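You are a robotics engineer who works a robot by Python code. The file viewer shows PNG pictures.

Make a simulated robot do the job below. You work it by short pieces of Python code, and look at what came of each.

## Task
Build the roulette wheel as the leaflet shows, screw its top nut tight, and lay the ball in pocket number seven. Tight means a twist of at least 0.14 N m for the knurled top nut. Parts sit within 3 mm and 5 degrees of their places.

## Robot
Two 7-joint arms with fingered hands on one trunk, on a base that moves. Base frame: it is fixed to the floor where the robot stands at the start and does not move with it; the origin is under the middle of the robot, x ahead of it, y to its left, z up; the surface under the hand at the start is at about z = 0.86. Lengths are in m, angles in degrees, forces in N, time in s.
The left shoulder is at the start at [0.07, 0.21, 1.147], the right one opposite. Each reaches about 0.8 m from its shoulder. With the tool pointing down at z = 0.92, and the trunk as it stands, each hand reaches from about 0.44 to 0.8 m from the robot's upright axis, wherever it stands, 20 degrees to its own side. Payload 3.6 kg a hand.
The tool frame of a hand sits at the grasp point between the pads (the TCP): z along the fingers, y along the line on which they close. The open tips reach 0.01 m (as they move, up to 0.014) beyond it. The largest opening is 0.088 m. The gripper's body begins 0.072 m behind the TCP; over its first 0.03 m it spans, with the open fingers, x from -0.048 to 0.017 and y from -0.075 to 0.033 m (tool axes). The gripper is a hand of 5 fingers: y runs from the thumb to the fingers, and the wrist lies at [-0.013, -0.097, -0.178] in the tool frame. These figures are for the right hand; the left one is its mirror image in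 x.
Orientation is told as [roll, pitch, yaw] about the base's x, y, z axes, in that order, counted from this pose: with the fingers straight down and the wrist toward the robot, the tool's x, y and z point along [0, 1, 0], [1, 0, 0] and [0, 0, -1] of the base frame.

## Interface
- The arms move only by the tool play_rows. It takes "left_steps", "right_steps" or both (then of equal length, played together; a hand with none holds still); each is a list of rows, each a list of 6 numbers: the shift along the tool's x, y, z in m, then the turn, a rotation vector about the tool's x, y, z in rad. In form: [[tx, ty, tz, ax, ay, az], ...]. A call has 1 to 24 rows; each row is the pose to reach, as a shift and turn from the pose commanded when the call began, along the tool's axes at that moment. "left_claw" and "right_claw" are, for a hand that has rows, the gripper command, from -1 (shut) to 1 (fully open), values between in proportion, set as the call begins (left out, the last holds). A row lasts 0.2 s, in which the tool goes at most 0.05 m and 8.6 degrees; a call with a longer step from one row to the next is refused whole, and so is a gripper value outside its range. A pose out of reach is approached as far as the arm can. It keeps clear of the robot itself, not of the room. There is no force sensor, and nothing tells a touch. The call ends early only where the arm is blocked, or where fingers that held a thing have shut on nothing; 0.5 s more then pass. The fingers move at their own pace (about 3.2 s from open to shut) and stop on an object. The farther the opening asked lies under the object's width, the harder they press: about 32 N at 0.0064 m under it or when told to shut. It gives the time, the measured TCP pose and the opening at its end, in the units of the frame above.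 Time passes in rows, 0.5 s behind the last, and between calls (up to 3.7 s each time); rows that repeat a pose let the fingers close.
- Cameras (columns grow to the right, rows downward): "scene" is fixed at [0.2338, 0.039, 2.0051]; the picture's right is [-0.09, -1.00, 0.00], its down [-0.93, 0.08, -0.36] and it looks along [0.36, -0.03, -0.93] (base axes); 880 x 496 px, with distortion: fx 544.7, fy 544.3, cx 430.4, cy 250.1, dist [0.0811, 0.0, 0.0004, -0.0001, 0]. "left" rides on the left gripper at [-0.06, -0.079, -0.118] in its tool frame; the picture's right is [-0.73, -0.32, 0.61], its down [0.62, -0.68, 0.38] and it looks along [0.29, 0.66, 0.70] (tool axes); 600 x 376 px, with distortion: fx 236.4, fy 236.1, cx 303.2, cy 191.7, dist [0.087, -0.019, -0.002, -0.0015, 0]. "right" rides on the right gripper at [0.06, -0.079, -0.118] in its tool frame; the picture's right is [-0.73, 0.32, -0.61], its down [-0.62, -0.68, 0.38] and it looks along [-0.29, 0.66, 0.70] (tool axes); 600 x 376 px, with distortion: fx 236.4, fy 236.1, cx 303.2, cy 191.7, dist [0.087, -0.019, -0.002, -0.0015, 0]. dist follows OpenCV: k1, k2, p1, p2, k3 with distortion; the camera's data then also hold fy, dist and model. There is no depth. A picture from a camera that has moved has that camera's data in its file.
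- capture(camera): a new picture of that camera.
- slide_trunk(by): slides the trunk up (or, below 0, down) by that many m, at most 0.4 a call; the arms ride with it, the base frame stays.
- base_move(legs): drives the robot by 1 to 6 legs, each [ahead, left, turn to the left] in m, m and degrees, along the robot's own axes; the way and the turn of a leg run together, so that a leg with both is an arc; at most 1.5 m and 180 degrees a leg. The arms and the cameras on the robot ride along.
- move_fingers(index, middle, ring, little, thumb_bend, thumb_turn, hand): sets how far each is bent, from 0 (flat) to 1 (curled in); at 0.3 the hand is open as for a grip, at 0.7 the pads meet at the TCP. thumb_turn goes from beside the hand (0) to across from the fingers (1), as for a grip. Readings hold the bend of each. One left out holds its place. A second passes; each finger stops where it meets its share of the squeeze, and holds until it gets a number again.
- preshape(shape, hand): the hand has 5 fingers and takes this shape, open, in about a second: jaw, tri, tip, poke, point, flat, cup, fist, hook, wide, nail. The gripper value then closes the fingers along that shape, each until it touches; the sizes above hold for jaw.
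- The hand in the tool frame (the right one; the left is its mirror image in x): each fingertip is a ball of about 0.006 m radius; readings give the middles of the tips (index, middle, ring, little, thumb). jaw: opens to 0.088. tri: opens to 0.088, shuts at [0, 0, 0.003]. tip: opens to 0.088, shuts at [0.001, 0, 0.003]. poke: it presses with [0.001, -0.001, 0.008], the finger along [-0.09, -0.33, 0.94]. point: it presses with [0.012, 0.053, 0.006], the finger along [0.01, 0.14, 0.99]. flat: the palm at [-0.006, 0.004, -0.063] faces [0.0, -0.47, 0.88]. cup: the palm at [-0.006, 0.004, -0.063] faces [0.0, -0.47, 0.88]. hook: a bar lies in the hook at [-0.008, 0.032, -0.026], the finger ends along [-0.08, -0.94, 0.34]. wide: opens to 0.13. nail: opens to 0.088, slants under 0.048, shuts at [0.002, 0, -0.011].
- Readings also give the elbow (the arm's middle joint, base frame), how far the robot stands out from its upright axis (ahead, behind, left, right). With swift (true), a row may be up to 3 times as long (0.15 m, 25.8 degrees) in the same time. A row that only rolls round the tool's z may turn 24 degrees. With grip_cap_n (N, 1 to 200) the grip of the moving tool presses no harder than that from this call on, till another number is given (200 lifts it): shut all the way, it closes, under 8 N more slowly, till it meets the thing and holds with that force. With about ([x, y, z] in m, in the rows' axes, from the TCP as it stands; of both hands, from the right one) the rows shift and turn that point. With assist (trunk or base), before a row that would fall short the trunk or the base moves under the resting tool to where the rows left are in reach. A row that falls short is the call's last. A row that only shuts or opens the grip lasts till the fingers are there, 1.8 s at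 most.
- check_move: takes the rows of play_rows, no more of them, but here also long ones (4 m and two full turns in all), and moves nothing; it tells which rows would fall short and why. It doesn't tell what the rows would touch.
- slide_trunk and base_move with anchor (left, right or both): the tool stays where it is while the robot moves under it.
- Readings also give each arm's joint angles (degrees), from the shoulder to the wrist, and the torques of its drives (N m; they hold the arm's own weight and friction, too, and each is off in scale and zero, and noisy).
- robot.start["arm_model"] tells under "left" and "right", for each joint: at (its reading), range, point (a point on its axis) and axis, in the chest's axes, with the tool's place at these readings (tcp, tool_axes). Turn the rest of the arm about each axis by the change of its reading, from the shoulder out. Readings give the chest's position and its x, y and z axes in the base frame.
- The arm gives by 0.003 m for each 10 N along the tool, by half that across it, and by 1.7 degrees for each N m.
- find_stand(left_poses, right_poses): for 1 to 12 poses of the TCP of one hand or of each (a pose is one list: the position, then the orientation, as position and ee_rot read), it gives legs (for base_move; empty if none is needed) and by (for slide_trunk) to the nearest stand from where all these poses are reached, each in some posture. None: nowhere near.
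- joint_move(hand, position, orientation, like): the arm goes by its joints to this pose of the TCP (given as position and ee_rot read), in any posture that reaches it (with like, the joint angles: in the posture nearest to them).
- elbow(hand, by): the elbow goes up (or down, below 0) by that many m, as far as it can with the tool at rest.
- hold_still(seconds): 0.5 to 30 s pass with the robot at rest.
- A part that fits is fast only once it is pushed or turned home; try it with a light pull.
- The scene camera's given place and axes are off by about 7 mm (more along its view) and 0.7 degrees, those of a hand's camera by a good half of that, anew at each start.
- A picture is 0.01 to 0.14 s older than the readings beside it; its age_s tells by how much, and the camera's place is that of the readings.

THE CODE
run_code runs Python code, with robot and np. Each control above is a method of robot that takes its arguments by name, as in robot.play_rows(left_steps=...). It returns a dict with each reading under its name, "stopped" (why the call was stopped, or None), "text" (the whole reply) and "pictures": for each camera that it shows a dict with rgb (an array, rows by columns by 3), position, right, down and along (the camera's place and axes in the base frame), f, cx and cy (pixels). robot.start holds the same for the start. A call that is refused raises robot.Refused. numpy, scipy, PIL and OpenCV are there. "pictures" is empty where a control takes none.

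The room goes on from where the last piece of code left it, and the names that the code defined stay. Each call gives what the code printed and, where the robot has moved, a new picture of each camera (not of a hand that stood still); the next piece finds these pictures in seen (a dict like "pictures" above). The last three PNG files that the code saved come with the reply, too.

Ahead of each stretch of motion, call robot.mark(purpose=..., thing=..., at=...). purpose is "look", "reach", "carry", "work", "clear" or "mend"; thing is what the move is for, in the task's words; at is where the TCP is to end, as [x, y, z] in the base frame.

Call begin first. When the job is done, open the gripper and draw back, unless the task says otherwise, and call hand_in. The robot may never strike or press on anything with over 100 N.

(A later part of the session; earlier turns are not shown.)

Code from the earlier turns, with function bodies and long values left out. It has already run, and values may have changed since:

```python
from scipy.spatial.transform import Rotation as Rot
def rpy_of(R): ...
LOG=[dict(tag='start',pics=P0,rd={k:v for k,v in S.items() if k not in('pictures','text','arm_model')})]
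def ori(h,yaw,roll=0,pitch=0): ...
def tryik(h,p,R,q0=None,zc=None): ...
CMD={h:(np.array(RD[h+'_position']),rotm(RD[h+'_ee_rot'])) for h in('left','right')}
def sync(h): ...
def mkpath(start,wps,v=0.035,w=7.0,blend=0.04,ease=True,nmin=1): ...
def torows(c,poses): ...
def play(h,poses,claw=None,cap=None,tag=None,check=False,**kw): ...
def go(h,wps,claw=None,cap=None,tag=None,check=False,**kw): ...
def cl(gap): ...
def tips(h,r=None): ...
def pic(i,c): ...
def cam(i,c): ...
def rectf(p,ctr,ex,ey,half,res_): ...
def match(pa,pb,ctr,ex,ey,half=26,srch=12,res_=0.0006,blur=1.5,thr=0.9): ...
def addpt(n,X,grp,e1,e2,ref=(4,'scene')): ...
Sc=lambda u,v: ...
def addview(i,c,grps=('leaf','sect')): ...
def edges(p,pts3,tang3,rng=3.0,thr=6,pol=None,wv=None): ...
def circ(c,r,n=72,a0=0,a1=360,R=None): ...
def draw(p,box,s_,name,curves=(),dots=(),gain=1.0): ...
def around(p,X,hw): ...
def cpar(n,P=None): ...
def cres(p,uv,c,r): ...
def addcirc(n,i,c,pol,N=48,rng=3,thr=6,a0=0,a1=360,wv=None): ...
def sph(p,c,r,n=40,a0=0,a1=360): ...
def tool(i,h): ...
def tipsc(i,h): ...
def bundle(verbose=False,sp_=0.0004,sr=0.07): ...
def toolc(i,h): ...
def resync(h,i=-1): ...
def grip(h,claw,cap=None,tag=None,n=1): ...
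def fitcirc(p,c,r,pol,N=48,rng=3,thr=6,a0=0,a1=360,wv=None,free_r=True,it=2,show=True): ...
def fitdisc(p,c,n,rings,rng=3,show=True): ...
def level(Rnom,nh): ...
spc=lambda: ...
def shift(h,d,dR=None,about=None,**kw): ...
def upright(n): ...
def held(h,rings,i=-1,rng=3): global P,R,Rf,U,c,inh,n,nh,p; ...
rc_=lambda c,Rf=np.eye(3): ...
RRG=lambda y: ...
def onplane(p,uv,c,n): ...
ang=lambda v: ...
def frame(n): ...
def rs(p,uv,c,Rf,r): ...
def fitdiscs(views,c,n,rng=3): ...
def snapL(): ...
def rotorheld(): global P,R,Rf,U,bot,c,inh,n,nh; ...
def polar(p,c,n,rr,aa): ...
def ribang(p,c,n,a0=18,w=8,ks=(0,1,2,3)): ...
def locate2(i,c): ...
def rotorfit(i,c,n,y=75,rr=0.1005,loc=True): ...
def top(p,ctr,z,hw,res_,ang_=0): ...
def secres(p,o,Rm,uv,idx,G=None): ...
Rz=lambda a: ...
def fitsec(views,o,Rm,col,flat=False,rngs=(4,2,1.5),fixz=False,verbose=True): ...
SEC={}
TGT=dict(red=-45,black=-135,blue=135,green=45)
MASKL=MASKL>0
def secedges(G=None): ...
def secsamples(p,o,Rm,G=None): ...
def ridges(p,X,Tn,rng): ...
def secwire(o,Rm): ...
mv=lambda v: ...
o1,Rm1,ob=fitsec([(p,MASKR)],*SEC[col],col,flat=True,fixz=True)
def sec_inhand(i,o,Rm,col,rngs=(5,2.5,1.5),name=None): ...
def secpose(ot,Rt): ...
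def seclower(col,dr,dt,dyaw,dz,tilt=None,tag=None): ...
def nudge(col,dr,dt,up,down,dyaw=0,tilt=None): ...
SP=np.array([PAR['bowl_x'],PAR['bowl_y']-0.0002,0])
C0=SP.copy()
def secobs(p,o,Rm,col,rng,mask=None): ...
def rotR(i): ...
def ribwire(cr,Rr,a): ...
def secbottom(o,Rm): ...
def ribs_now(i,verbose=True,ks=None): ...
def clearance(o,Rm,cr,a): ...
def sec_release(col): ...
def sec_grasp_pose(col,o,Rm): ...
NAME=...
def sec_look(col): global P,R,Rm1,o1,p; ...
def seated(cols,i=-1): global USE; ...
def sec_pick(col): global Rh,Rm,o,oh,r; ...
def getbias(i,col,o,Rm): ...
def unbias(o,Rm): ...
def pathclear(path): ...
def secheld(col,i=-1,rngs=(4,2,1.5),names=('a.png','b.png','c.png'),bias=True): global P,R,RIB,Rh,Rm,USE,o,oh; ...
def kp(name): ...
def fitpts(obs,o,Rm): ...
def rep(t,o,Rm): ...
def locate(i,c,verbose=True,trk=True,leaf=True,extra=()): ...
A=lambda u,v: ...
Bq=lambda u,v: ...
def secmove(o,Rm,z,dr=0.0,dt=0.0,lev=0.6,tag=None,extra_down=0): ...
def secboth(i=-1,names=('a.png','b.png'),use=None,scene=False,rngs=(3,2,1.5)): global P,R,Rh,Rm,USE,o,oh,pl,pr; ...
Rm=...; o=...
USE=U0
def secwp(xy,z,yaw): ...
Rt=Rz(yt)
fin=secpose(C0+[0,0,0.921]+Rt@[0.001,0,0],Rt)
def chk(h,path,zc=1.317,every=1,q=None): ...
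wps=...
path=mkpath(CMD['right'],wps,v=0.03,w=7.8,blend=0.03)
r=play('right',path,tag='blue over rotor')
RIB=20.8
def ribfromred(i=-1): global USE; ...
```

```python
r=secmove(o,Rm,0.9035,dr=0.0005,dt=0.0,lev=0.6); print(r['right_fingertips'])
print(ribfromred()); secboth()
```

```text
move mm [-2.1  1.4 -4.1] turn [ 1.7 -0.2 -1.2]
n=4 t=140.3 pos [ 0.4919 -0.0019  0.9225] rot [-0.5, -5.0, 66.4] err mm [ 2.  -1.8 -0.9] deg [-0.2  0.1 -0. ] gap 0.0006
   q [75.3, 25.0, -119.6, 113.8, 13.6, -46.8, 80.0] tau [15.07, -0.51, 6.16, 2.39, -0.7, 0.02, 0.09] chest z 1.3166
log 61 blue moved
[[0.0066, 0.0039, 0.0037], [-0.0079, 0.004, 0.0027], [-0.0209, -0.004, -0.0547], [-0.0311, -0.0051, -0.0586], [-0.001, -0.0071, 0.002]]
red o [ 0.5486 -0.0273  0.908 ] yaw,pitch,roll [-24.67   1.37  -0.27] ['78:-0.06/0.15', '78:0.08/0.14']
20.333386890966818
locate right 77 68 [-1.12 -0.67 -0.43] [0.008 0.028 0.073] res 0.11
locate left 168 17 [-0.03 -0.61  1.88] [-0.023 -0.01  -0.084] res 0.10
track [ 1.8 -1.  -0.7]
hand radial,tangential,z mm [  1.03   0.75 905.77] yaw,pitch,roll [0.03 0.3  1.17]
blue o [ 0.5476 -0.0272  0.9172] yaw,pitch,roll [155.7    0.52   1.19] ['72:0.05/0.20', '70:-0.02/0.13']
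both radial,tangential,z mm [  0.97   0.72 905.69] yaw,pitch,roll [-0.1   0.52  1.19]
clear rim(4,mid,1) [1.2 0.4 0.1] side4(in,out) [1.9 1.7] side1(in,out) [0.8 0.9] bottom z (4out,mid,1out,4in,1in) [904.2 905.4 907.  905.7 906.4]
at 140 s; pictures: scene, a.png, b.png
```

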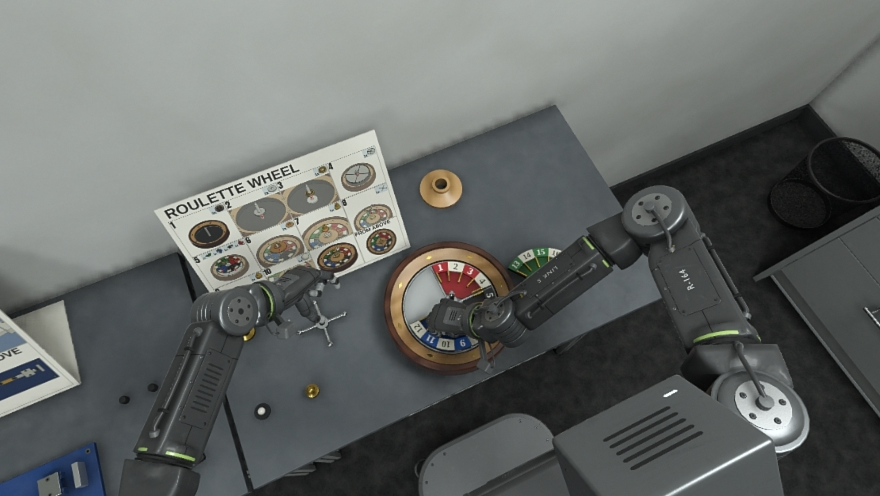

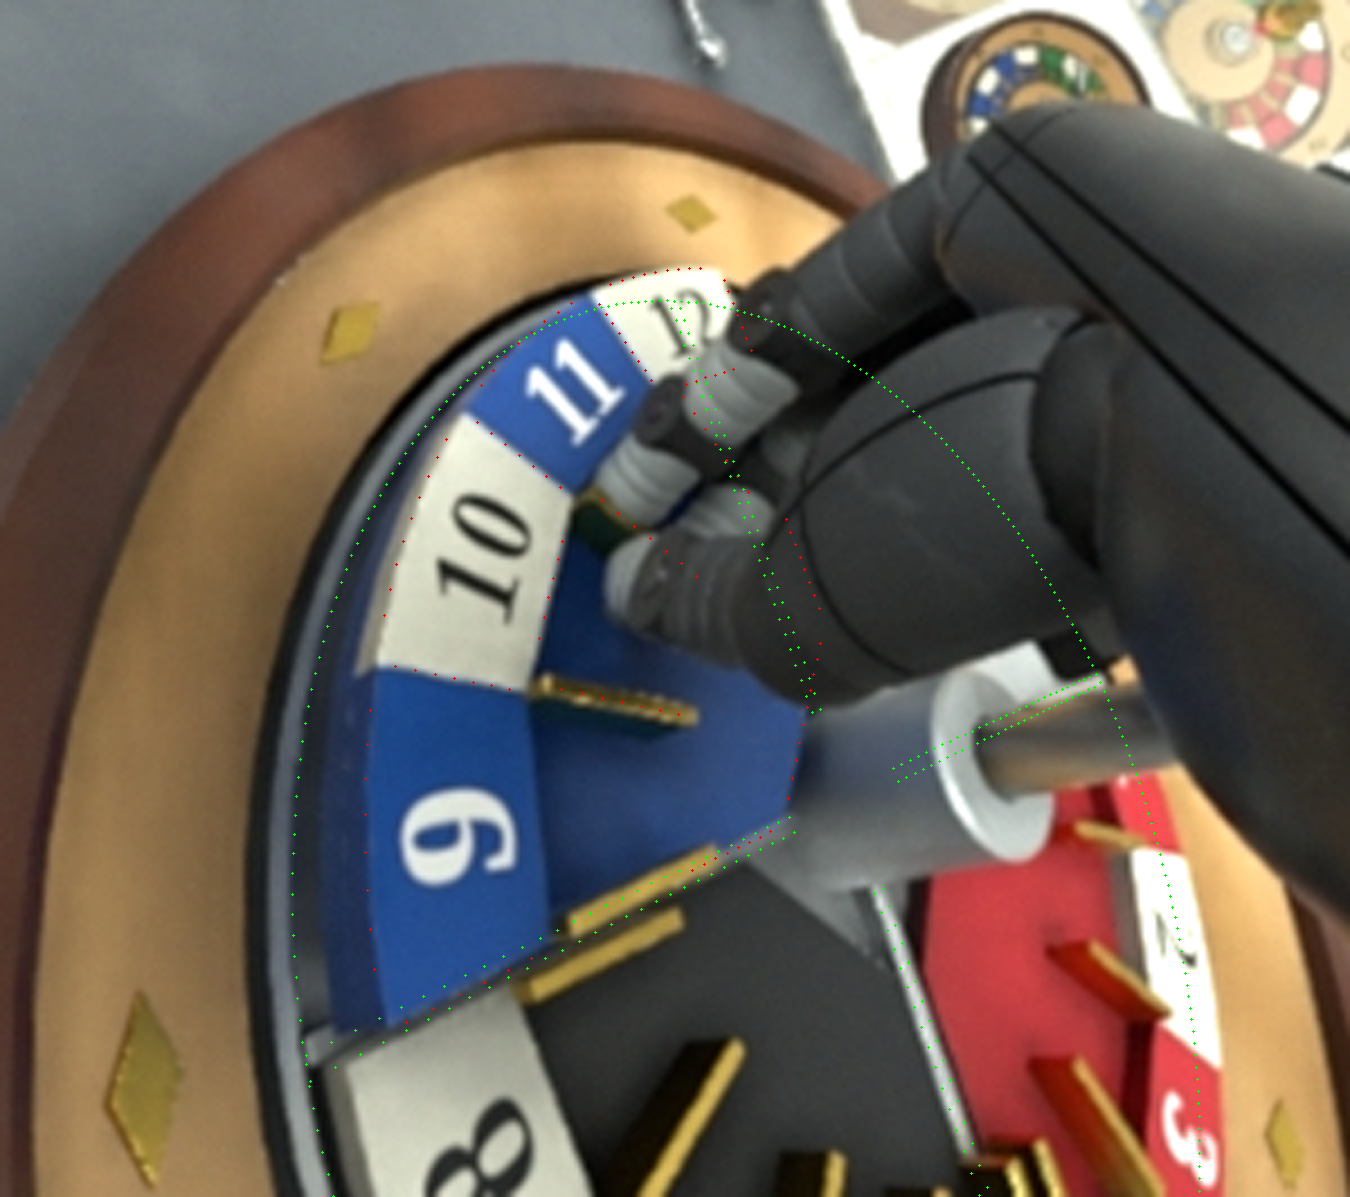

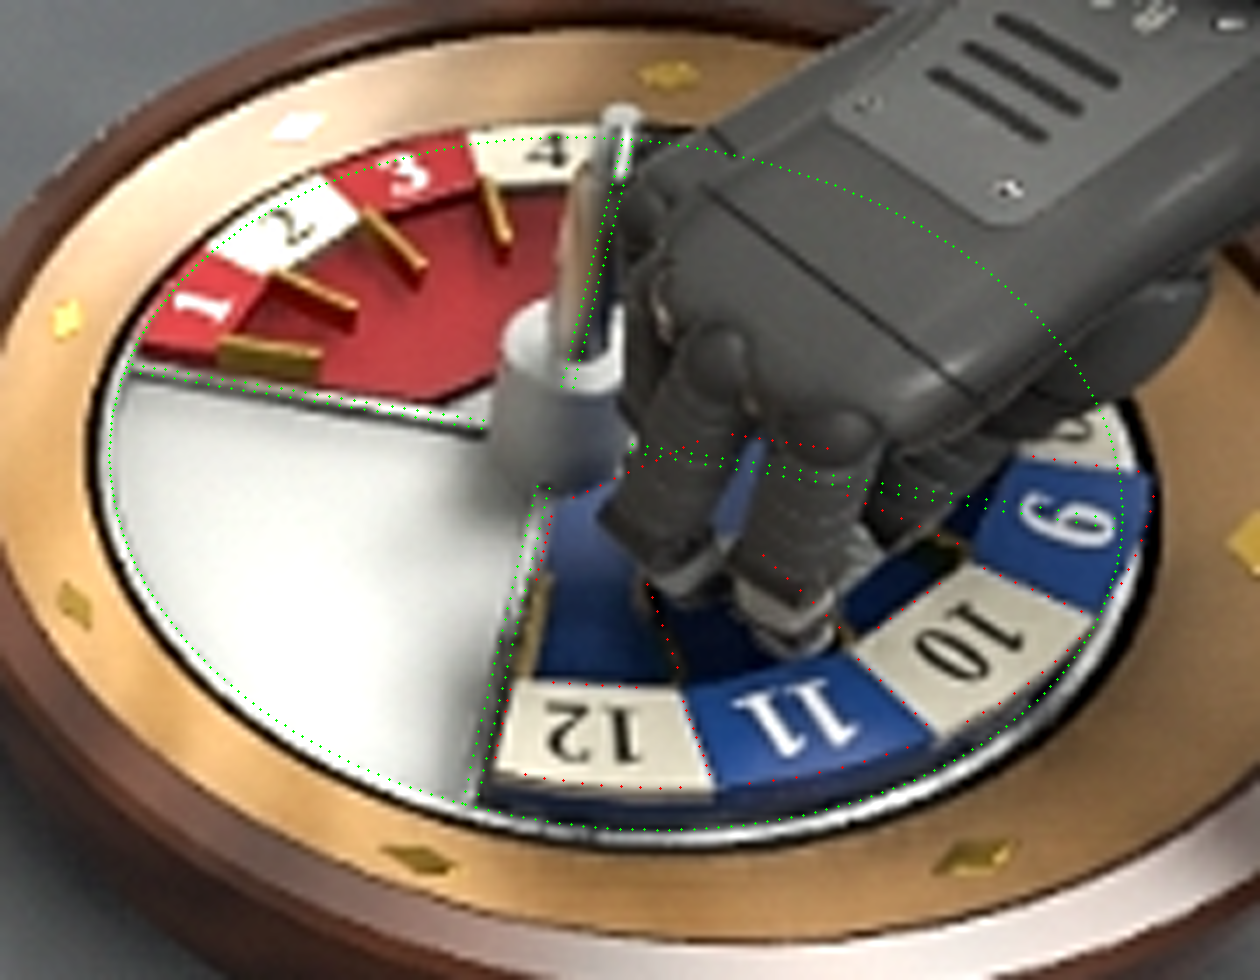

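```python
Rt=Rz(RIB+TGT['blue']); tl=Rot.from_rotvec(Rot.from_matrix(Rt@Rm.T).as_rotvec()*[0.6,0.6,0]).as_matrix()
r=seclower('blue',-0.0006,-0.0005,0,-0.0105,tilt=tl)
print(ribfromred()); secboth()
```

```text
n=5 t=141.6 pos [0.4939 0.0002 0.912 ] rot [-0.3, -5.7, 66.4] err mm [ 3.2  0.1 -0.9] deg [-0.3  0.   0. ] gap 0.0002
   q [73.3, 25.1, -119.3, 112.0, 11.3, -45.4, 80.3] tau [15.1, -0.24, 6.21, 1.98, -0.73, 0.07, 0.04] chest z 1.3167
log 62 blue lowered
[[0.0066, 0.0039, 0.0037], [-0.0079, 0.004, 0.0027], [-0.0209, -0.004, -0.0547], [-0.0311, -0.0051, -0.0586], [-0.001, -0.0071, 0.002]]
red o [ 0.5486 -0.0273  0.9084] yaw,pitch,roll [-24.8    1.5   -0.41] ['78:-0.09/0.15', '78:0.07/0.13']
20.19747695887619
locate right 75 66 [-1.3  -0.17 -0.32] [-0.066  0.031  0.034] res 0.10
locate left 169 17 [ 0.02 -0.54  1.91] [-0.014 -0.031 -0.079] res 0.10
track [ 2.8 -0.4  0.2]
hand radial,tangential,z mm [ -0.16  -0.94 896.08] yaw,pitch,roll [-0.06  0.21  0.53]
blue o [ 0.5492 -0.0264  0.9072] yaw,pitch,roll [155.21   0.42  -0.1 ] ['63:0.01/0.18', '66:-0.03/0.09']
both radial,tangential,z mm [ -0.13  -1.44 895.8 ] yaw,pitch,roll [-0.59  0.42 -0.1 ]
clear rim(4,mid,1) [0.9 1.5 2. ] side4(in,out) [-0.3 -1. ] side1(in,out) [1.4 2.1] bottom z (4out,mid,1out,4in,1in) [895.8 895.5 895.6 896.1 896. ]
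at 142 s; pictures: scene, right, a.png, b.png
```

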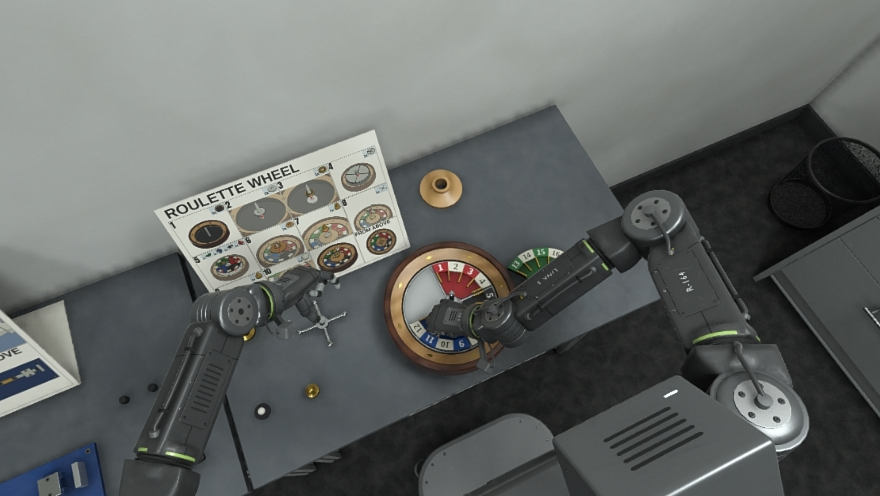

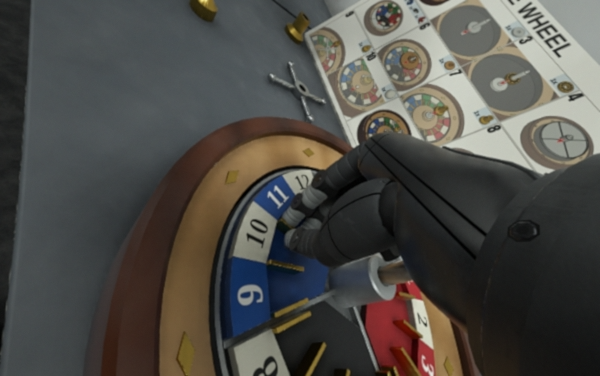

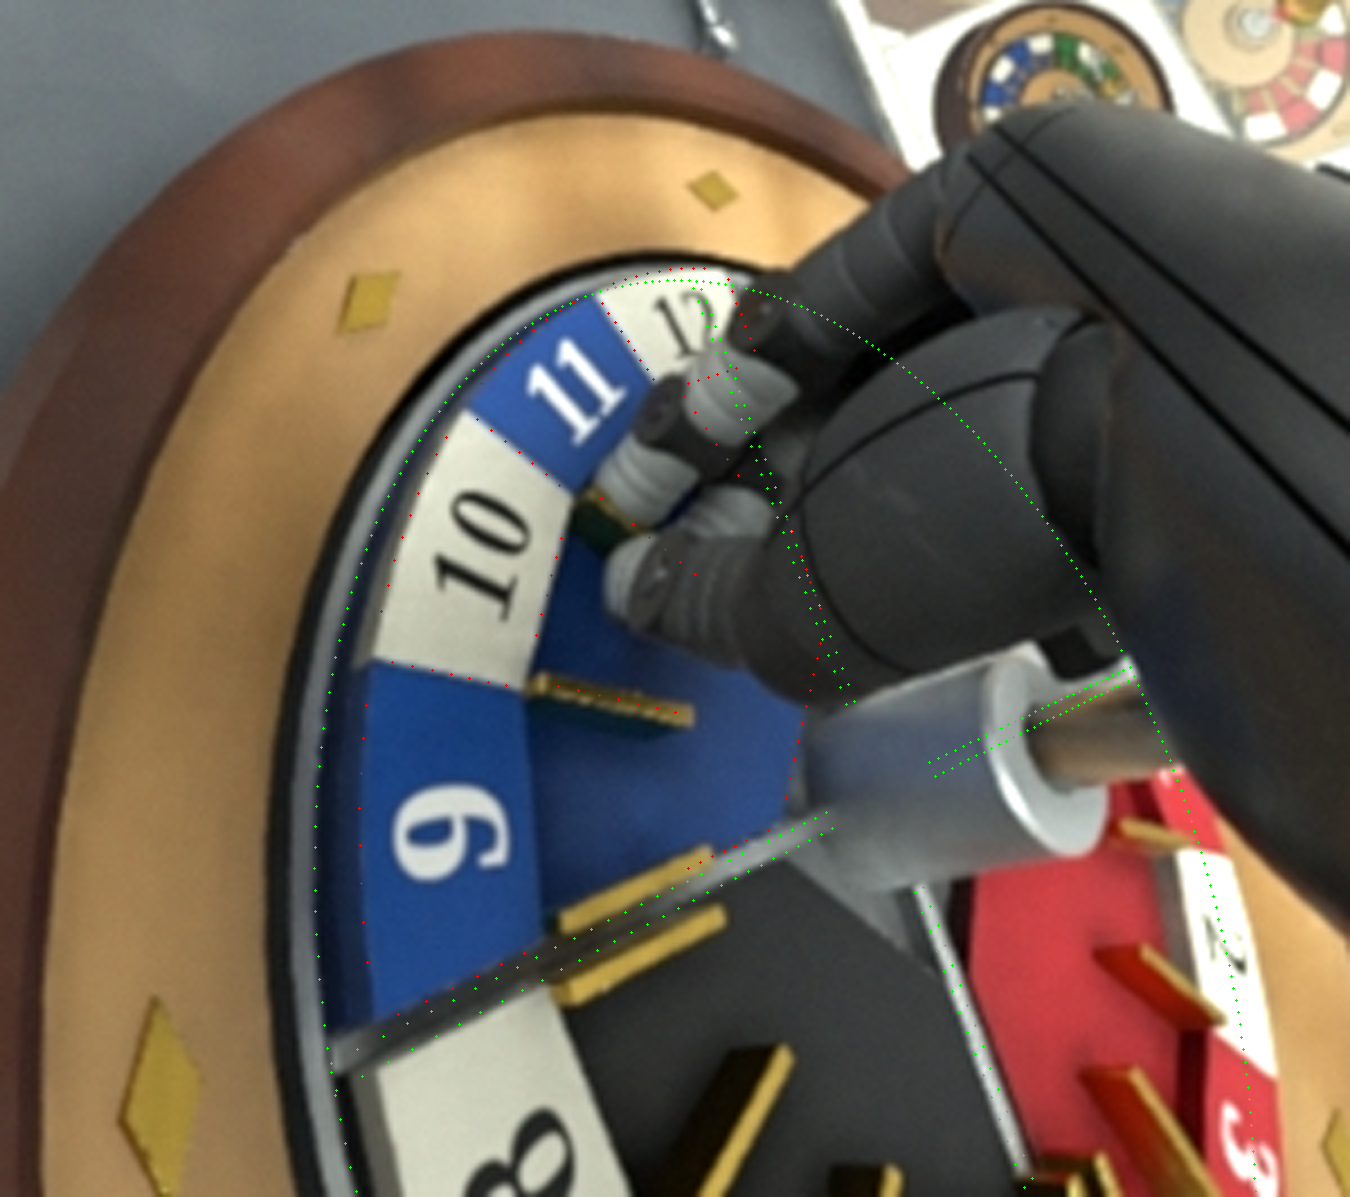

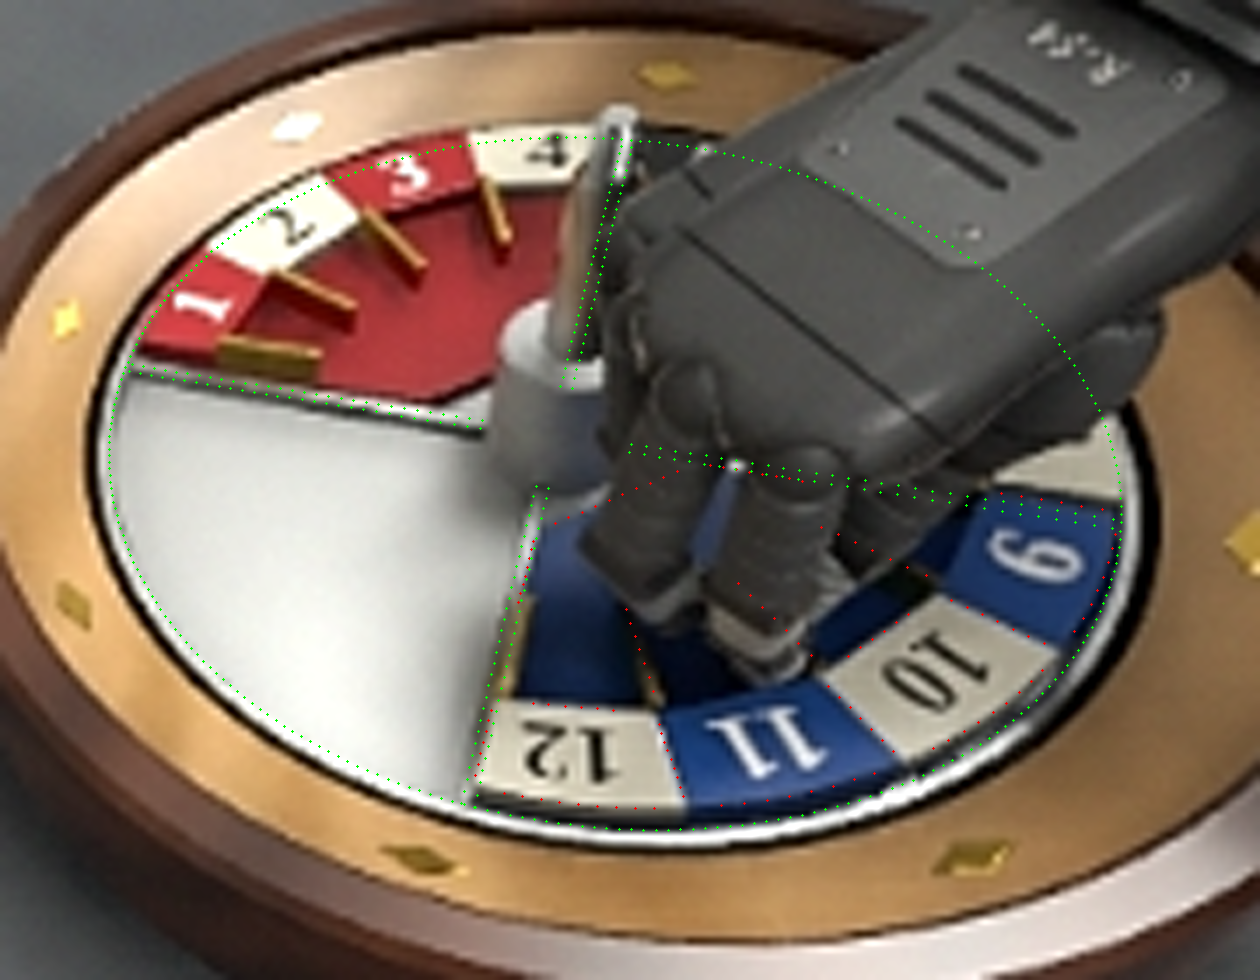

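```python
G,Rg=sec_grasp_pose('green',*SEC['green']); print(G,rpy_of(Rg))
p0,R1=CMD['right']
wps=[(p0+[-0.003,0.001,0.045],R1),((0.495,-0.08,0.965),ori('right',76)),((0.58,-0.19,0.955),ori('right',92)),(G+[0,0,0.05],Rg),(G+[0,0,0.02],Rg)]
path=[(p0+[0,0,0.005],R1)]+mkpath((p0+[0,0,0.005],R1),wps,blend=0.02)
chk('right',path)
Pl=C0+Rz(RIB+45)@[0.0615,0,0.912]
print('place',tryik('right',Pl,ori('right',156),np.array([60,50,-100,110,60,-40,-20.]),1.317))
```

```text
[ 0.6367 -0.2319  0.876 ] [  0.       0.     101.0133]
[0.491 0.    0.918] [-0. -6. 66.] [70, 27, -115, 113, 13, -47, 75] 0.0 spindle top in tool [-0.065  0.006 -0.074]
[0.49  0.    0.931] [-0. -6. 66.] [68, 28, -111, 115, 16, -49, 70] 0.0 spindle top in tool [-0.065  0.005 -0.061]
[ 0.488 -0.003  0.953] [-0. -6. 66.] [68, 30, -107, 118, 19, -51, 67] 0.0 spindle top in tool [-0.065  0.006 -0.039]
[ 0.49  -0.029  0.961] [-0. -4. 70.] [70, 35, -107, 122, 25, -49, 59] 0.0 spindle top in tool [-0.054  0.024 -0.03 ]
[ 0.493 -0.061  0.963] [-0. -1. 74.] [71, 41, -107, 124, 31, -46, 50] 0.0 spindle top in tool [-0.044  0.049 -0.027]
[ 0.504 -0.091  0.964] [ 0.  0. 78.] [72, 47, -107, 125, 39, -41, 39] 0.0 spindle top in tool [-0.031  0.072 -0.028]
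[ 0.523 -0.116  0.962] [ 0.  0. 81.] [73, 52, -108, 122, 48, -35, 24] 0.0 spindle top in tool [-0.012  0.092 -0.03 ]
[ 0.543 -0.142  0.959] [ 0.  0. 85.] [75, 56, -109, 119, 62, -31, 6] 0.0 spindle top in tool [ 0.004  0.115 -0.033]
[ 0.562 -0.167  0.957] [ 0.  0. 89.] [75, 60, -108, 115, 78, -30, -15] 0.0 spindle top in tool [ 0.017  0.14  -0.035]
[ 0.583 -0.191  0.953] [ 0.  0. 92.] [73, 62, -104, 110, 93, -32, -35] 0.0 spindle top in tool [ 0.027  0.165 -0.039]
[ 0.606 -0.209  0.942] [ 0.  0. 96.] [68, 62, -99, 102, 104, -37, -52] 0.0 spindle top in tool [ 0.037  0.187 -0.05 ]
[ 0.63  -0.227  0.928] [  0.   0. 100.] [63, 60, -93, 94, 111, -43, -66] 0.0 spindle top in tool [ 0.045  0.211 -0.064]
[ 0.637 -0.232  0.909] [  0.   0. 101.] [59, 58, -89, 89, 112, -44, -71] 0.0 spindle top in tool [ 0.047  0.218 -0.083]
[ 0.637 -0.232  0.896] [  0.   0. 101.] [56, 57, -87, 87, 111, -45, -72] 0.0 spindle top in tool [ 0.047  0.218 -0.096]
every row is in reach
place ([68, 2, -96, 43, 118, -75, -105], 0.0)
at 142 s; pictures: scene
```

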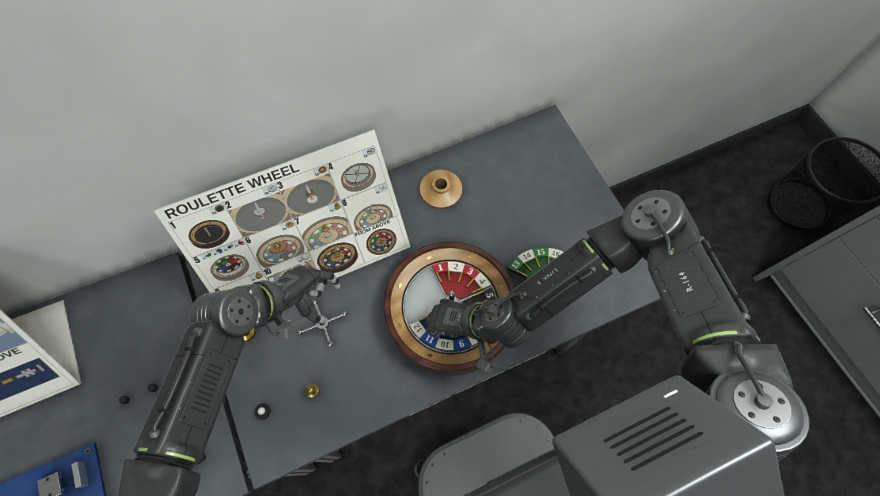

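```python
r=sec_release('blue')
col='green'; p0,R1=CMD['right']
robot.mark(purpose='reach',thing=NAME['green'],at=G.tolist())
wps=[(p0+[-0.003,0.001,0.048],R1),((0.488,-0.085,0.968),ori('right',76)),((0.58,-0.19,0.957),ori('right',92)),(G+[0,0,0.05],Rg),(G+[0,0,0.021],Rg)]
path=[(p0+[0,0,0.005],R1)]+mkpath((p0+[0,0,0.005],R1),wps,blend=0.02)
r=play('right',path,tag='over green'); snapL()
out=seated(['red','blue'])
sec_look('green')
```

```text
n=3 t=143.6 pos [0.4936 0.0003 0.9117] rot [-0.3, -5.7, 66.4] err mm [ 2.9  0.2 -1.7] deg [-0.3  0.   0. ] gap 0.0119
   q [73.2, 25.1, -119.3, 111.9, 11.2, -45.4, 80.3] tau [14.75, -0.46, 5.9, 2.33, -0.6, 0.06, 0.07] chest z 1.3166
log 63 blue released
[[0.0063, 0.0092, 0.0028], [-0.0071, 0.0088, 0.0012], [-0.0215, -0.0068, -0.0501], [-0.031, -0.0068, -0.0535], [0.0001, -0.0094, 0.0007]]
n=14 t=147.8 pos [ 0.6403 -0.2333  0.8962] rot [0.1, 0.3, 100.7] err mm [ 3.6 -1.4 -0.8] deg [-0.3  0.  -0.3] gap 0.0113
   q [74.7, 55.5, -113.6, 87.2, 128.4, -35.4, -80.0] tau [15.56, 1.17, 5.76, 0.83, 0.34, 0.06, 0.08] chest z 1.3158
log 64 over green
red o [ 0.5491 -0.0281  0.9065] yaw,pitch,roll [-24.53   0.44   0.29] ['77:-0.02/0.13', '78:0.03/0.12']
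blue o [ 0.5488 -0.0263  0.9055] yaw,pitch,roll [154.97   0.02   0.55] ['100:0.03/0.16', '74:0.00/0.09']
rib 20.8
green o [ 0.5769 -0.2424  0.8713] yaw,pitch,roll [10.97  0.    0.  ] ['68:0.01/0.16']
green o [ 0.5771 -0.2433  0.8706] yaw,pitch,roll [11.82 -0.4   1.6 ] ['67:0.04/0.13']
expected [ 0.5764 -0.2441  0.8705] 11.013261798400295
at 148 s; pictures: scene, right, b.png, a.png
```

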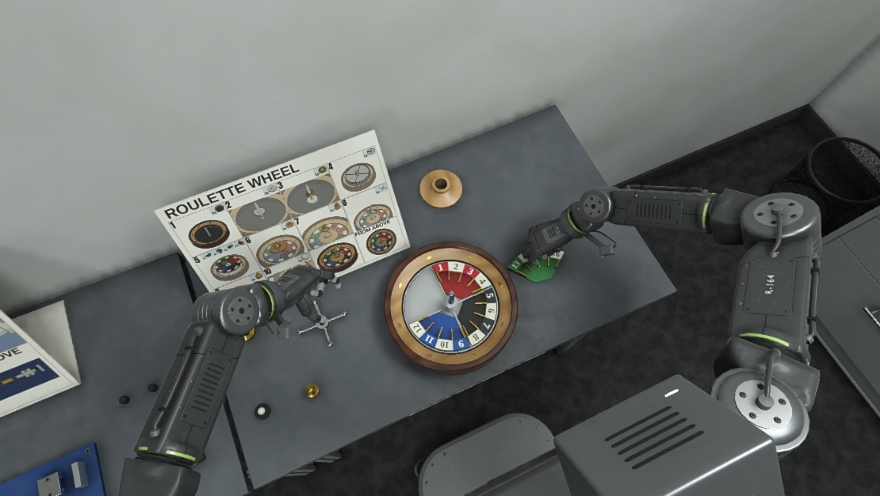

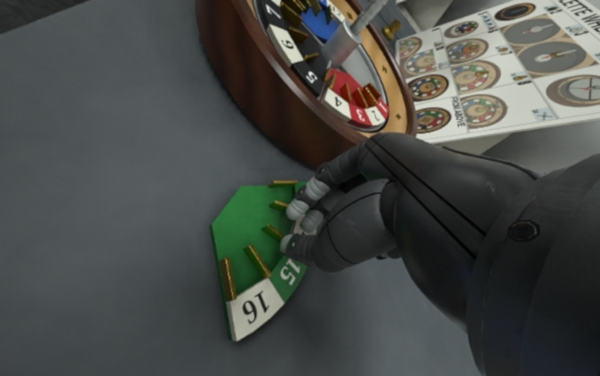

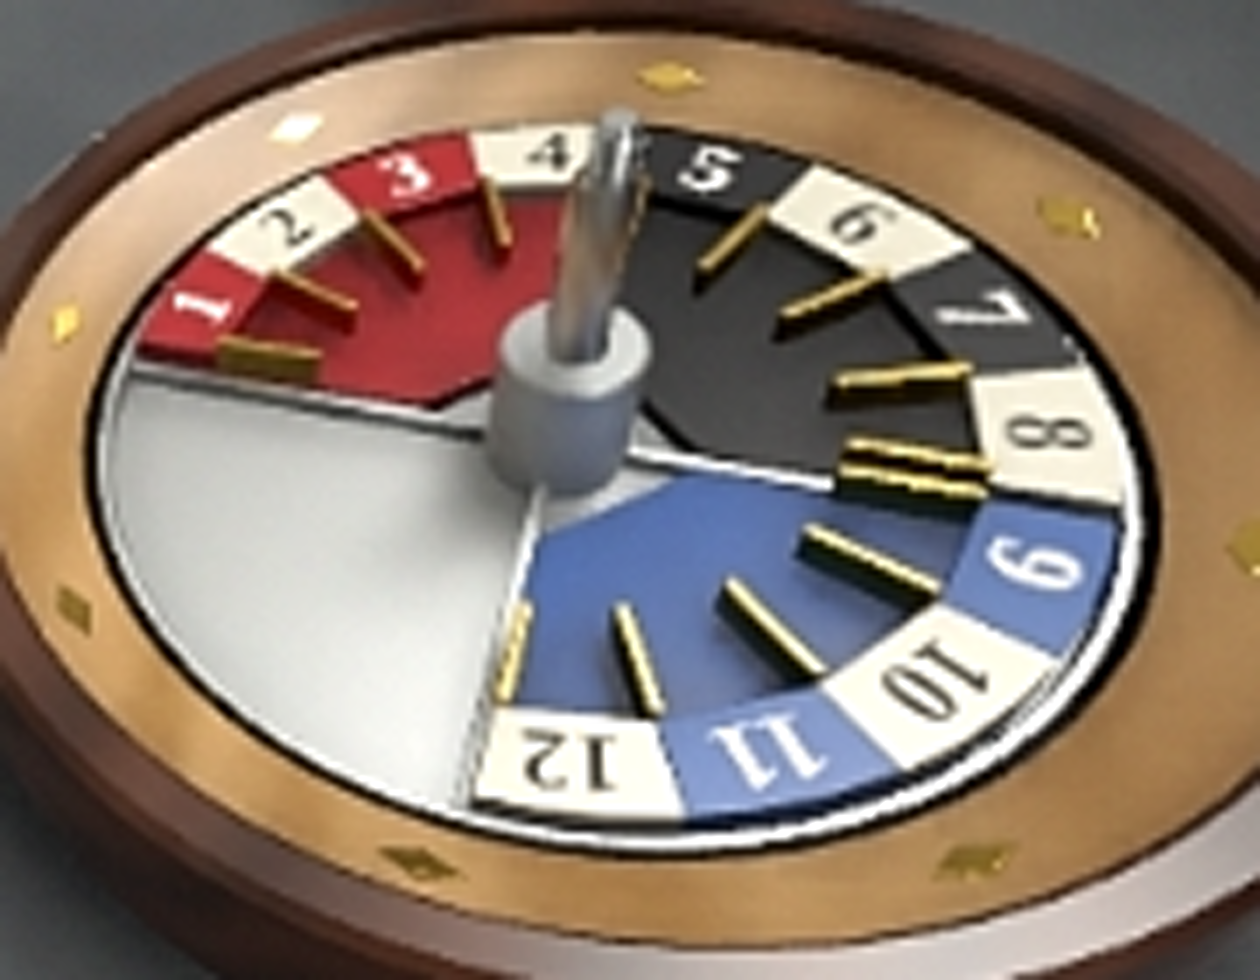

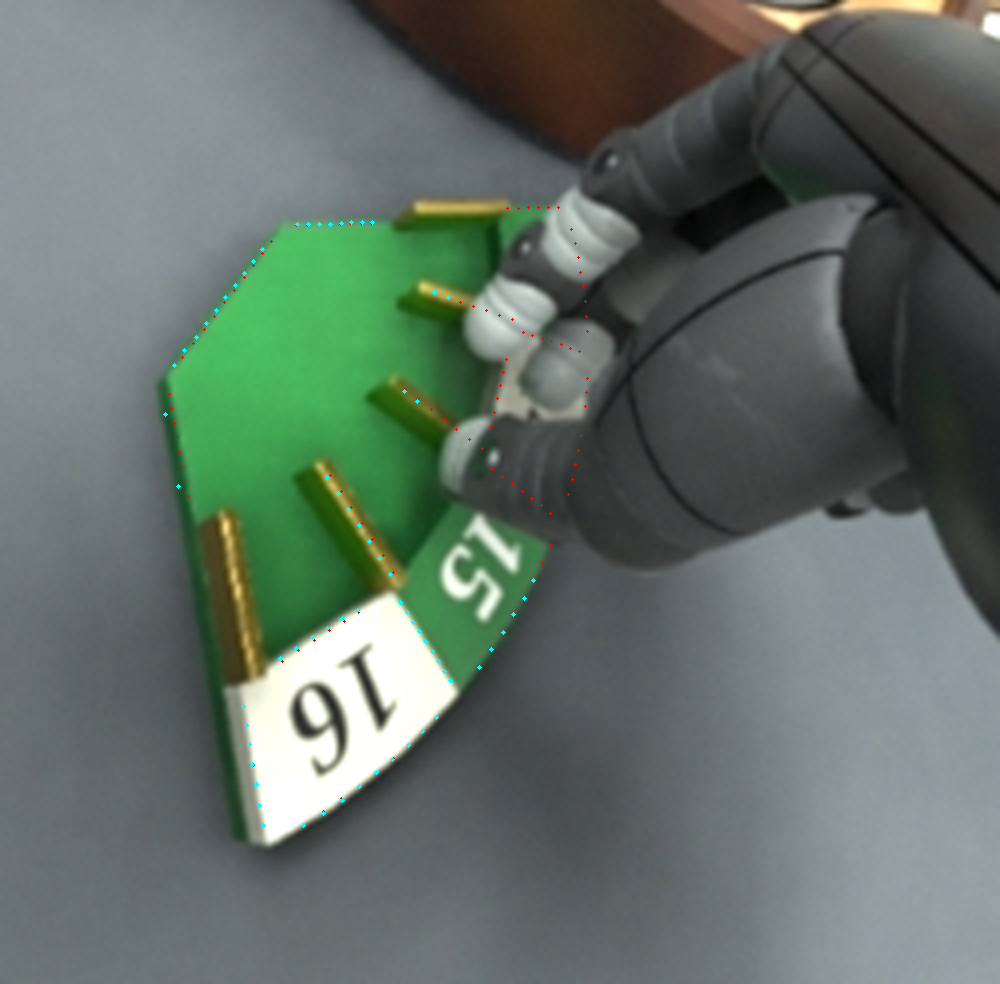

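```python
RIB=20.3
BI=getbias(64,'green',o1,Rm1)
sec_pick('green')
```

```text
green o [ 0.5769 -0.2424  0.8713] yaw,pitch,roll [10.96  0.    0.  ] ['69:0.01/0.14']
green o [ 0.5771 -0.2432  0.8706] yaw,pitch,roll [11.77 -0.43  1.53] ['66:0.03/0.13']
n=5 t=149.3 pos [ 0.6358 -0.2307  0.8757] rot [-0.1, -0.4, 101.2] err mm [-1.4 -0.5 -1.1] deg [ 0.4 -0.   0.2] gap 0.0114
   q [70.3, 54.0, -111.5, 84.6, 129.6, -34.3, -83.5] tau [13.68, 1.36, 4.21, 1.31, 0.1, 0.0, 0.05] chest z 1.3167
n=1 t=150.9 pos [ 0.6349 -0.2299  0.8752] rot [0.0, -0.4, 101.2] err mm [-2.3  0.3 -1.6] deg [0.4 0.1 0.2] gap 0.0001
   q [70.4, 53.9, -111.7, 84.7, 129.5, -34.3, -83.3] tau [13.04, 2.39, 4.55, 0.63, 0.09, -0.03, 0.02] chest z 1.3167
log 65 green gripped
[[0.0067, 0.005, 0.0031], [-0.0081, 0.0046, 0.004], [-0.0212, -0.0064, -0.0517], [-0.03, -0.0066, -0.056], [0.0006, -0.0051, 0.0019]]
green o [ 0.5749 -0.2409  0.8715] yaw,pitch,roll [10.97  0.43  0.22] ['60:0.02/0.09']
   tips in sector frame [[53.9, 3.9, 2.4], [68.7, 3.6, 1.7], [60.0, -6.1, 3.7]]
n=5 t=152.3 pos [ 0.6335 -0.2303  0.8902] rot [0.1, -0.3, 101.3] err mm [-3.7 -0.1 -2.6] deg [0.3 0.2 0.3] gap 0.0002
   q [73.9, 55.0, -114.3, 87.2, 129.6, -34.1, -81.8] tau [15.67, 1.9, 6.2, 1.12, 0.52, -0.06, 0.08] chest z 1.3169
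log 66 green lifted
[[0.0081, 0.0046, 0.0034], [-0.0068, 0.0059, 0.0029], [-0.0205, -0.0036, -0.0544], [-0.0306, -0.0038, -0.0588], [0.0001, -0.0068, 0.0017]]
green o [ 0.5747 -0.2432  0.8866] yaw,pitch,roll [12.5   0.91  0.1 ] ['64:0.01/0.13']
   tips in sector frame [[52.6, 3.9, 2.3], [67.5, 4.9, 3.1], [60.3, -7.7, 4.2]]
at 152 s; pictures: scene, right, a.png, b.png
```

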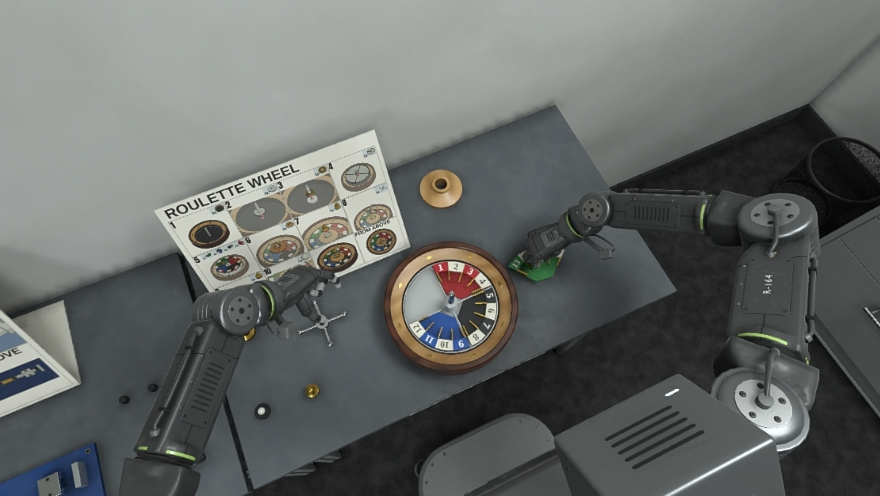

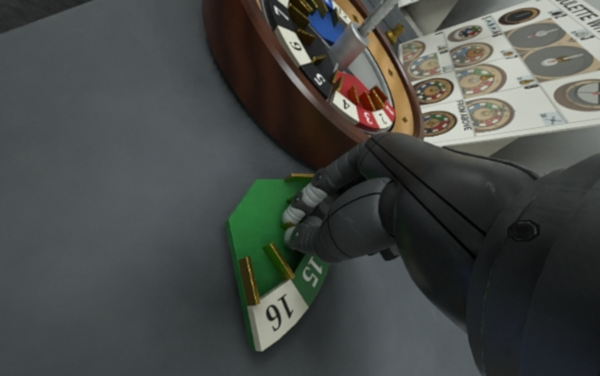

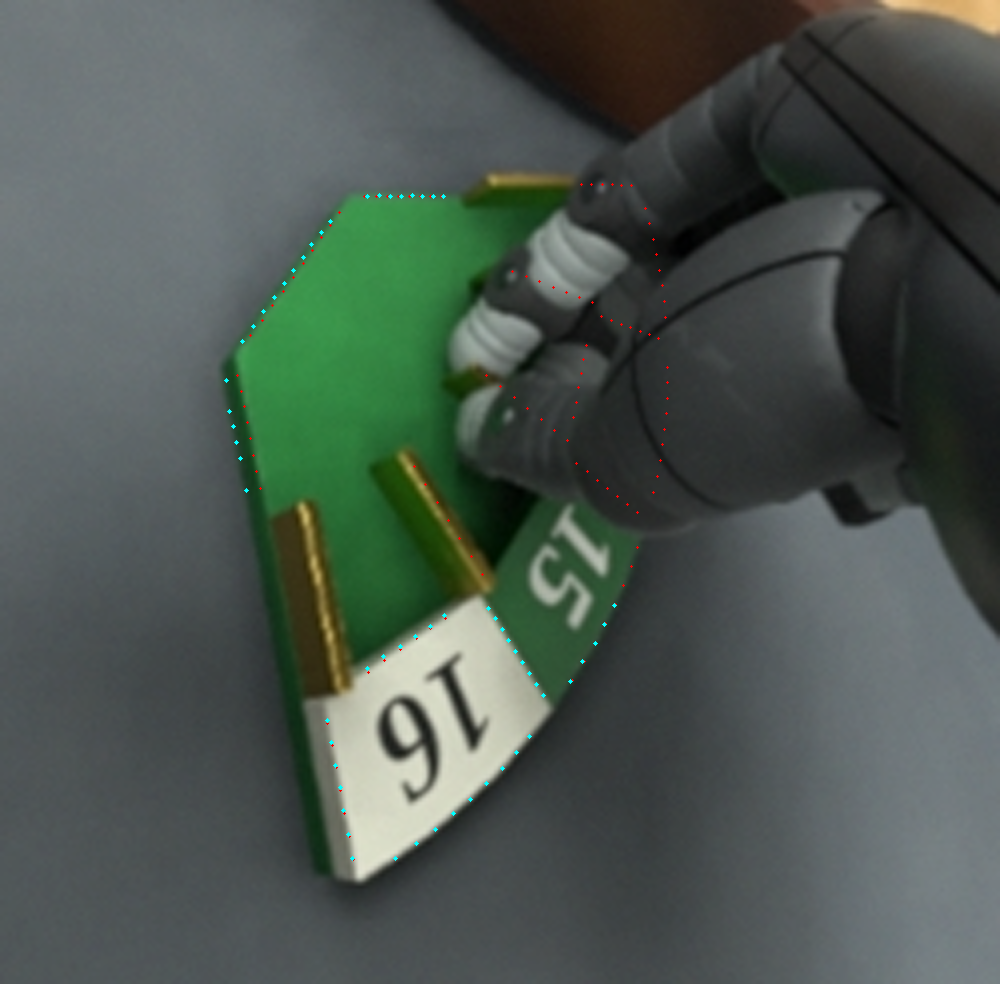

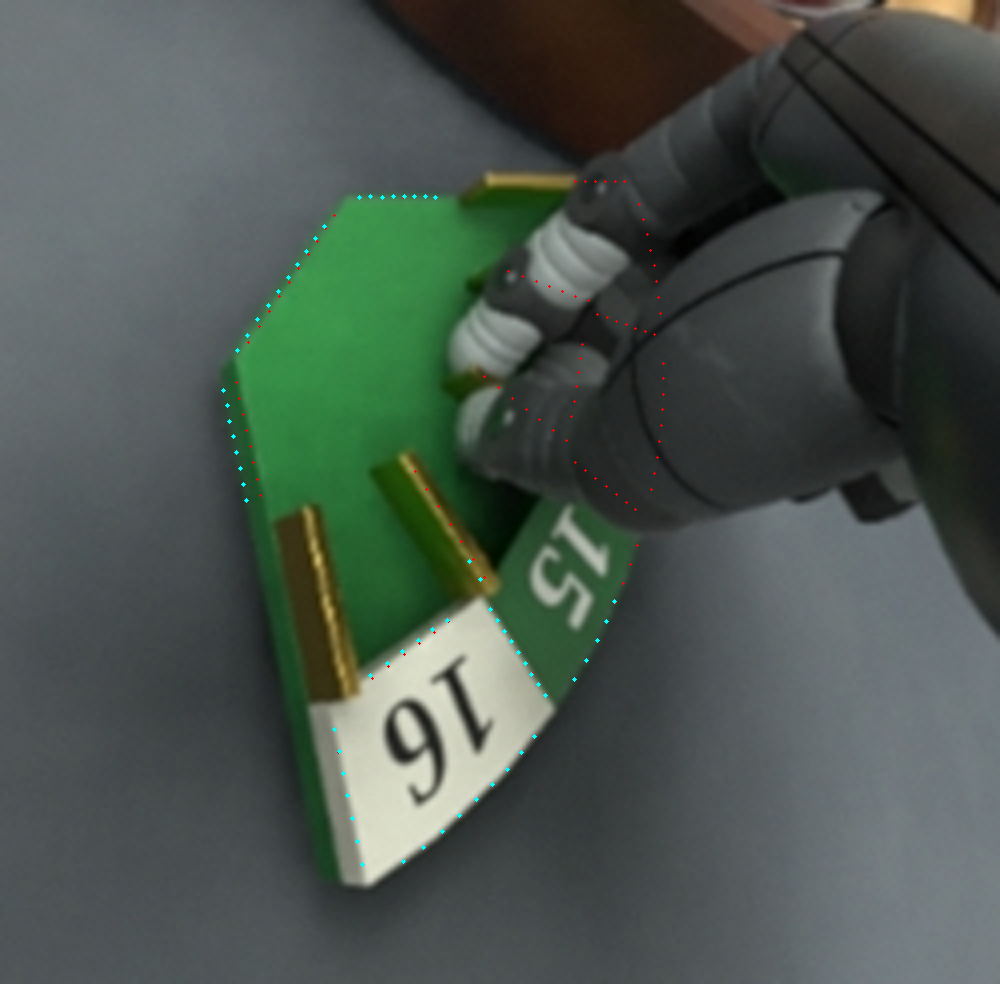

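```python
Rt=Rz(RIB+TGT['green'])
fin=secpose(C0+[0,0,0.924]+Rt@[0.0015,0,0],Rt)
wps=[secwp((0.642,-0.233),0.952,14),secwp((0.645,-0.09),0.958,34),secwp((0.618,0.012),0.958,54),secpose(C0+[0,0,0.953]+Rt@[0.006,0,0],Rt),fin]
path=mkpath(CMD['right'],wps,v=0.028,w=7,blend=0.025); print(len(path), pathclear(path))
chk('right',path)
```

```text
min dist to spindle 0.028, min z over bowl rim 0.942, camera-spindle 0.079
16 True
[ 0.638 -0.231  0.904] [ -0.  -0. 101.] [70, 56, -106, 88, 123, -38, -77] 0.0 spindle top in tool [ 0.047  0.217 -0.088]
[ 0.639 -0.232  0.925] [ -1.  -0. 102.] [69, 59, -101, 90, 118, -42, -73] 0.0 spindle top in tool [ 0.046  0.219 -0.067]
[ 0.641 -0.23   0.949] [ -1.  -0. 103.] [69, 60, -96, 93, 115, -45, -70] 0.0 spindle top in tool [ 0.045  0.218 -0.044]
[ 0.642 -0.213  0.959] [ -1.  -0. 106.] [68, 58, -93, 92, 113, -49, -69] 0.0 spindle top in tool [ 0.039  0.204 -0.034]
[ 0.642 -0.186  0.96 ] [ -1.  -0. 109.] [67, 53, -90, 90, 112, -52, -70] 0.0 spindle top in tool [ 0.035  0.181 -0.032]
[ 0.643 -0.159  0.961] [ -1.  -0. 113.] [66, 48, -88, 87, 111, -55, -71] 0.0 spindle top in tool [ 0.034  0.158 -0.031]
[ 0.644 -0.132  0.962] [ -1.  -0. 117.] [66, 43, -87, 83, 110, -58, -72] 0.0 spindle top in tool [ 0.036  0.136 -0.03 ]
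[ 0.644 -0.105  0.963] [ -1.  -0. 121.] [67, 38, -86, 78, 110, -60, -74] 0.0 spindle top in tool [ 0.041  0.115 -0.029]
[ 0.641 -0.078  0.964] [ -1.  -0. 125.] [68, 33, -86, 74, 111, -63, -77] 0.0 spindle top in tool [ 0.045  0.095 -0.029]
[ 0.634 -0.052  0.964] [ -1.  -0. 130.] [69, 27, -87, 69, 112, -65, -81] 0.0 spindle top in tool [ 0.049  0.074 -0.029]
[ 0.628 -0.026  0.964] [ -1.  -0. 136.] [70, 21, -89, 63, 114, -68, -85] 0.0 spindle top in tool [ 0.056  0.055 -0.029]
[ 0.619 -0.     0.964] [ -1.  -0. 141.] [71, 15, -91, 57, 116, -70, -90] 0.0 spindle top in tool [ 0.065  0.038 -0.029]
[0.603 0.018 0.962] [ -1.  -0. 147.] [72, 10, -93, 54, 118, -72, -94] 0.0 spindle top in tool [ 0.067  0.021 -0.031]
[0.582 0.03  0.955] [ -1.  -0. 153.] [72, 7, -96, 53, 119, -73, -98] 0.0 spindle top in tool [ 0.065  0.004 -0.038]
[0.576 0.03  0.941] [ -1.  -0. 154.] [71, 6, -97, 52, 120, -73, -99] 0.0 spindle top in tool [ 0.063 -0.    -0.053]
[0.576 0.029 0.93 ] [ -1.  -0. 154.] [70, 6, -97, 50, 119, -72, -101] 0.0 spindle top in tool [ 0.061 -0.    -0.063]
every row is in reach
at 152 s; pictures: scene
```

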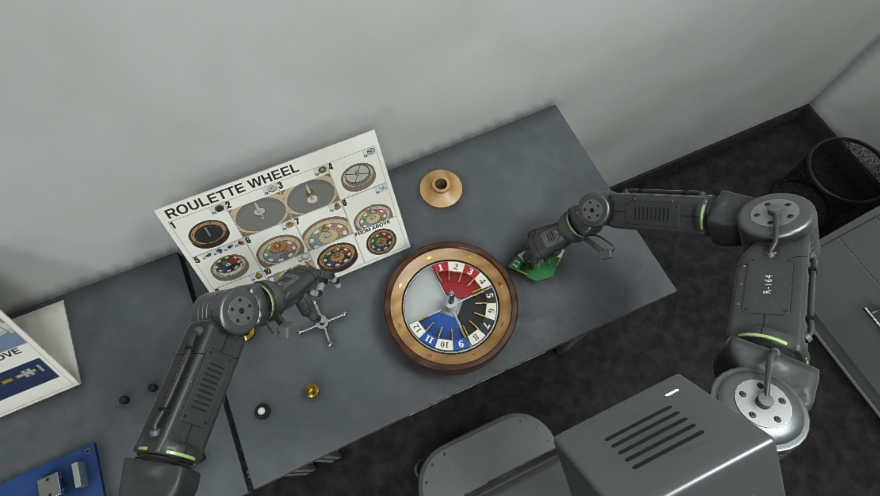

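```python
r=play('right',path,tag='green over rotor'); snapL(); print(r['right_fingertips'])
secheld('green',names=(None,None,'c.png')); print(ribfromred()); secboth()
```

```text
n=16 t=156.5 pos [0.5721 0.0275 0.9285] rot [-1.0, -0.3, 153.8] err mm [-3.5 -1.4 -1.4] deg [ 0.1  0.2 -0.2] gap 0.0
   q [74.6, 6.3, -106.9, 53.5, 128.8, -67.2, -101.9] tau [20.74, -0.54, 5.65, 0.74, 0.72, -0.15, 0.05] chest z 1.3169
log 67 green over rotor
[[0.0081, 0.0046, 0.0034], [-0.0081, 0.0048, 0.0023], [-0.0205, -0.0036, -0.0544], [-0.0306, -0.0038, -0.0588], [-0.0012, -0.006, 0.0034]]
locate right 92 1 [ 0.2   1.12 -0.07] [-0.033  0.001 -0.016] res 0.16
locate left 192 18 [0.   0.36 0.01] [0.006 0.004 0.057] res 0.08
RIB 20.3 track [-2.4 -0.7 -0.6]
by hand pose radial,tangential,z mm [ -0.1    1.9  912.37] yaw,pitch,roll [-0.18 -0.17  0.2 ]
right cam    radial,tangential,z mm [  0.47   2.17 912.3 ] yaw,pitch,roll [-2.67  0.32  2.23]
clear rim(4,mid,1) [ 4.6  0.8 -2.3] side4(in,out) [3.2 0.1] side1(in,out) [-1.2  2. ] bottom z (4out,mid,1out,4in,1in) [909.6 912.2 914.8 911.8 913.2]
green o [ 0.5462 -0.0253  0.9258] yaw,pitch,roll [63.18  0.89 -1.15] ['36:-0.03/0.17', '30:0.11/0.24']
left+scene   radial,tangential,z mm [  0.28   0.77 913.91] yaw,pitch,roll [-2.12  0.89 -1.15]
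red o [ 0.5491 -0.0284  0.9064] yaw,pitch,roll [-24.36   0.23   1.38] ['27:-0.08/0.15', '71:0.06/0.13']
20.635743601720062
locate right 92 1 [ 0.2   1.12 -0.07] [-0.033  0.001 -0.016] res 0.16
locate left 192 18 [0.   0.36 0.01] [0.006 0.004 0.057] res 0.08
track [-2.4 -0.7 -0.6]
hand radial,tangential,z mm [  0.47   2.17 912.3 ] yaw,pitch,roll [-2.67  0.32  2.23]
green o [ 0.5441 -0.0252  0.9242] yaw,pitch,roll [61.74  0.32  0.28] ['54:-0.06/0.14', '59:-0.08/0.34']
both radial,tangential,z mm [ -0.39   1.48 912.89] yaw,pitch,roll [-3.56  0.32  0.28]
clear rim(4,mid,1) [ 5.3  1.7 -1.9] side4(in,out) [ 2.4 -1.8] side1(in,out) [-1.5  2.7] bottom z (4out,mid,1out,4in,1in) [912.5 912.7 913.2 913.  913.2]
at 156 s; pictures: scene, right, c.png, a.png, b.png
```

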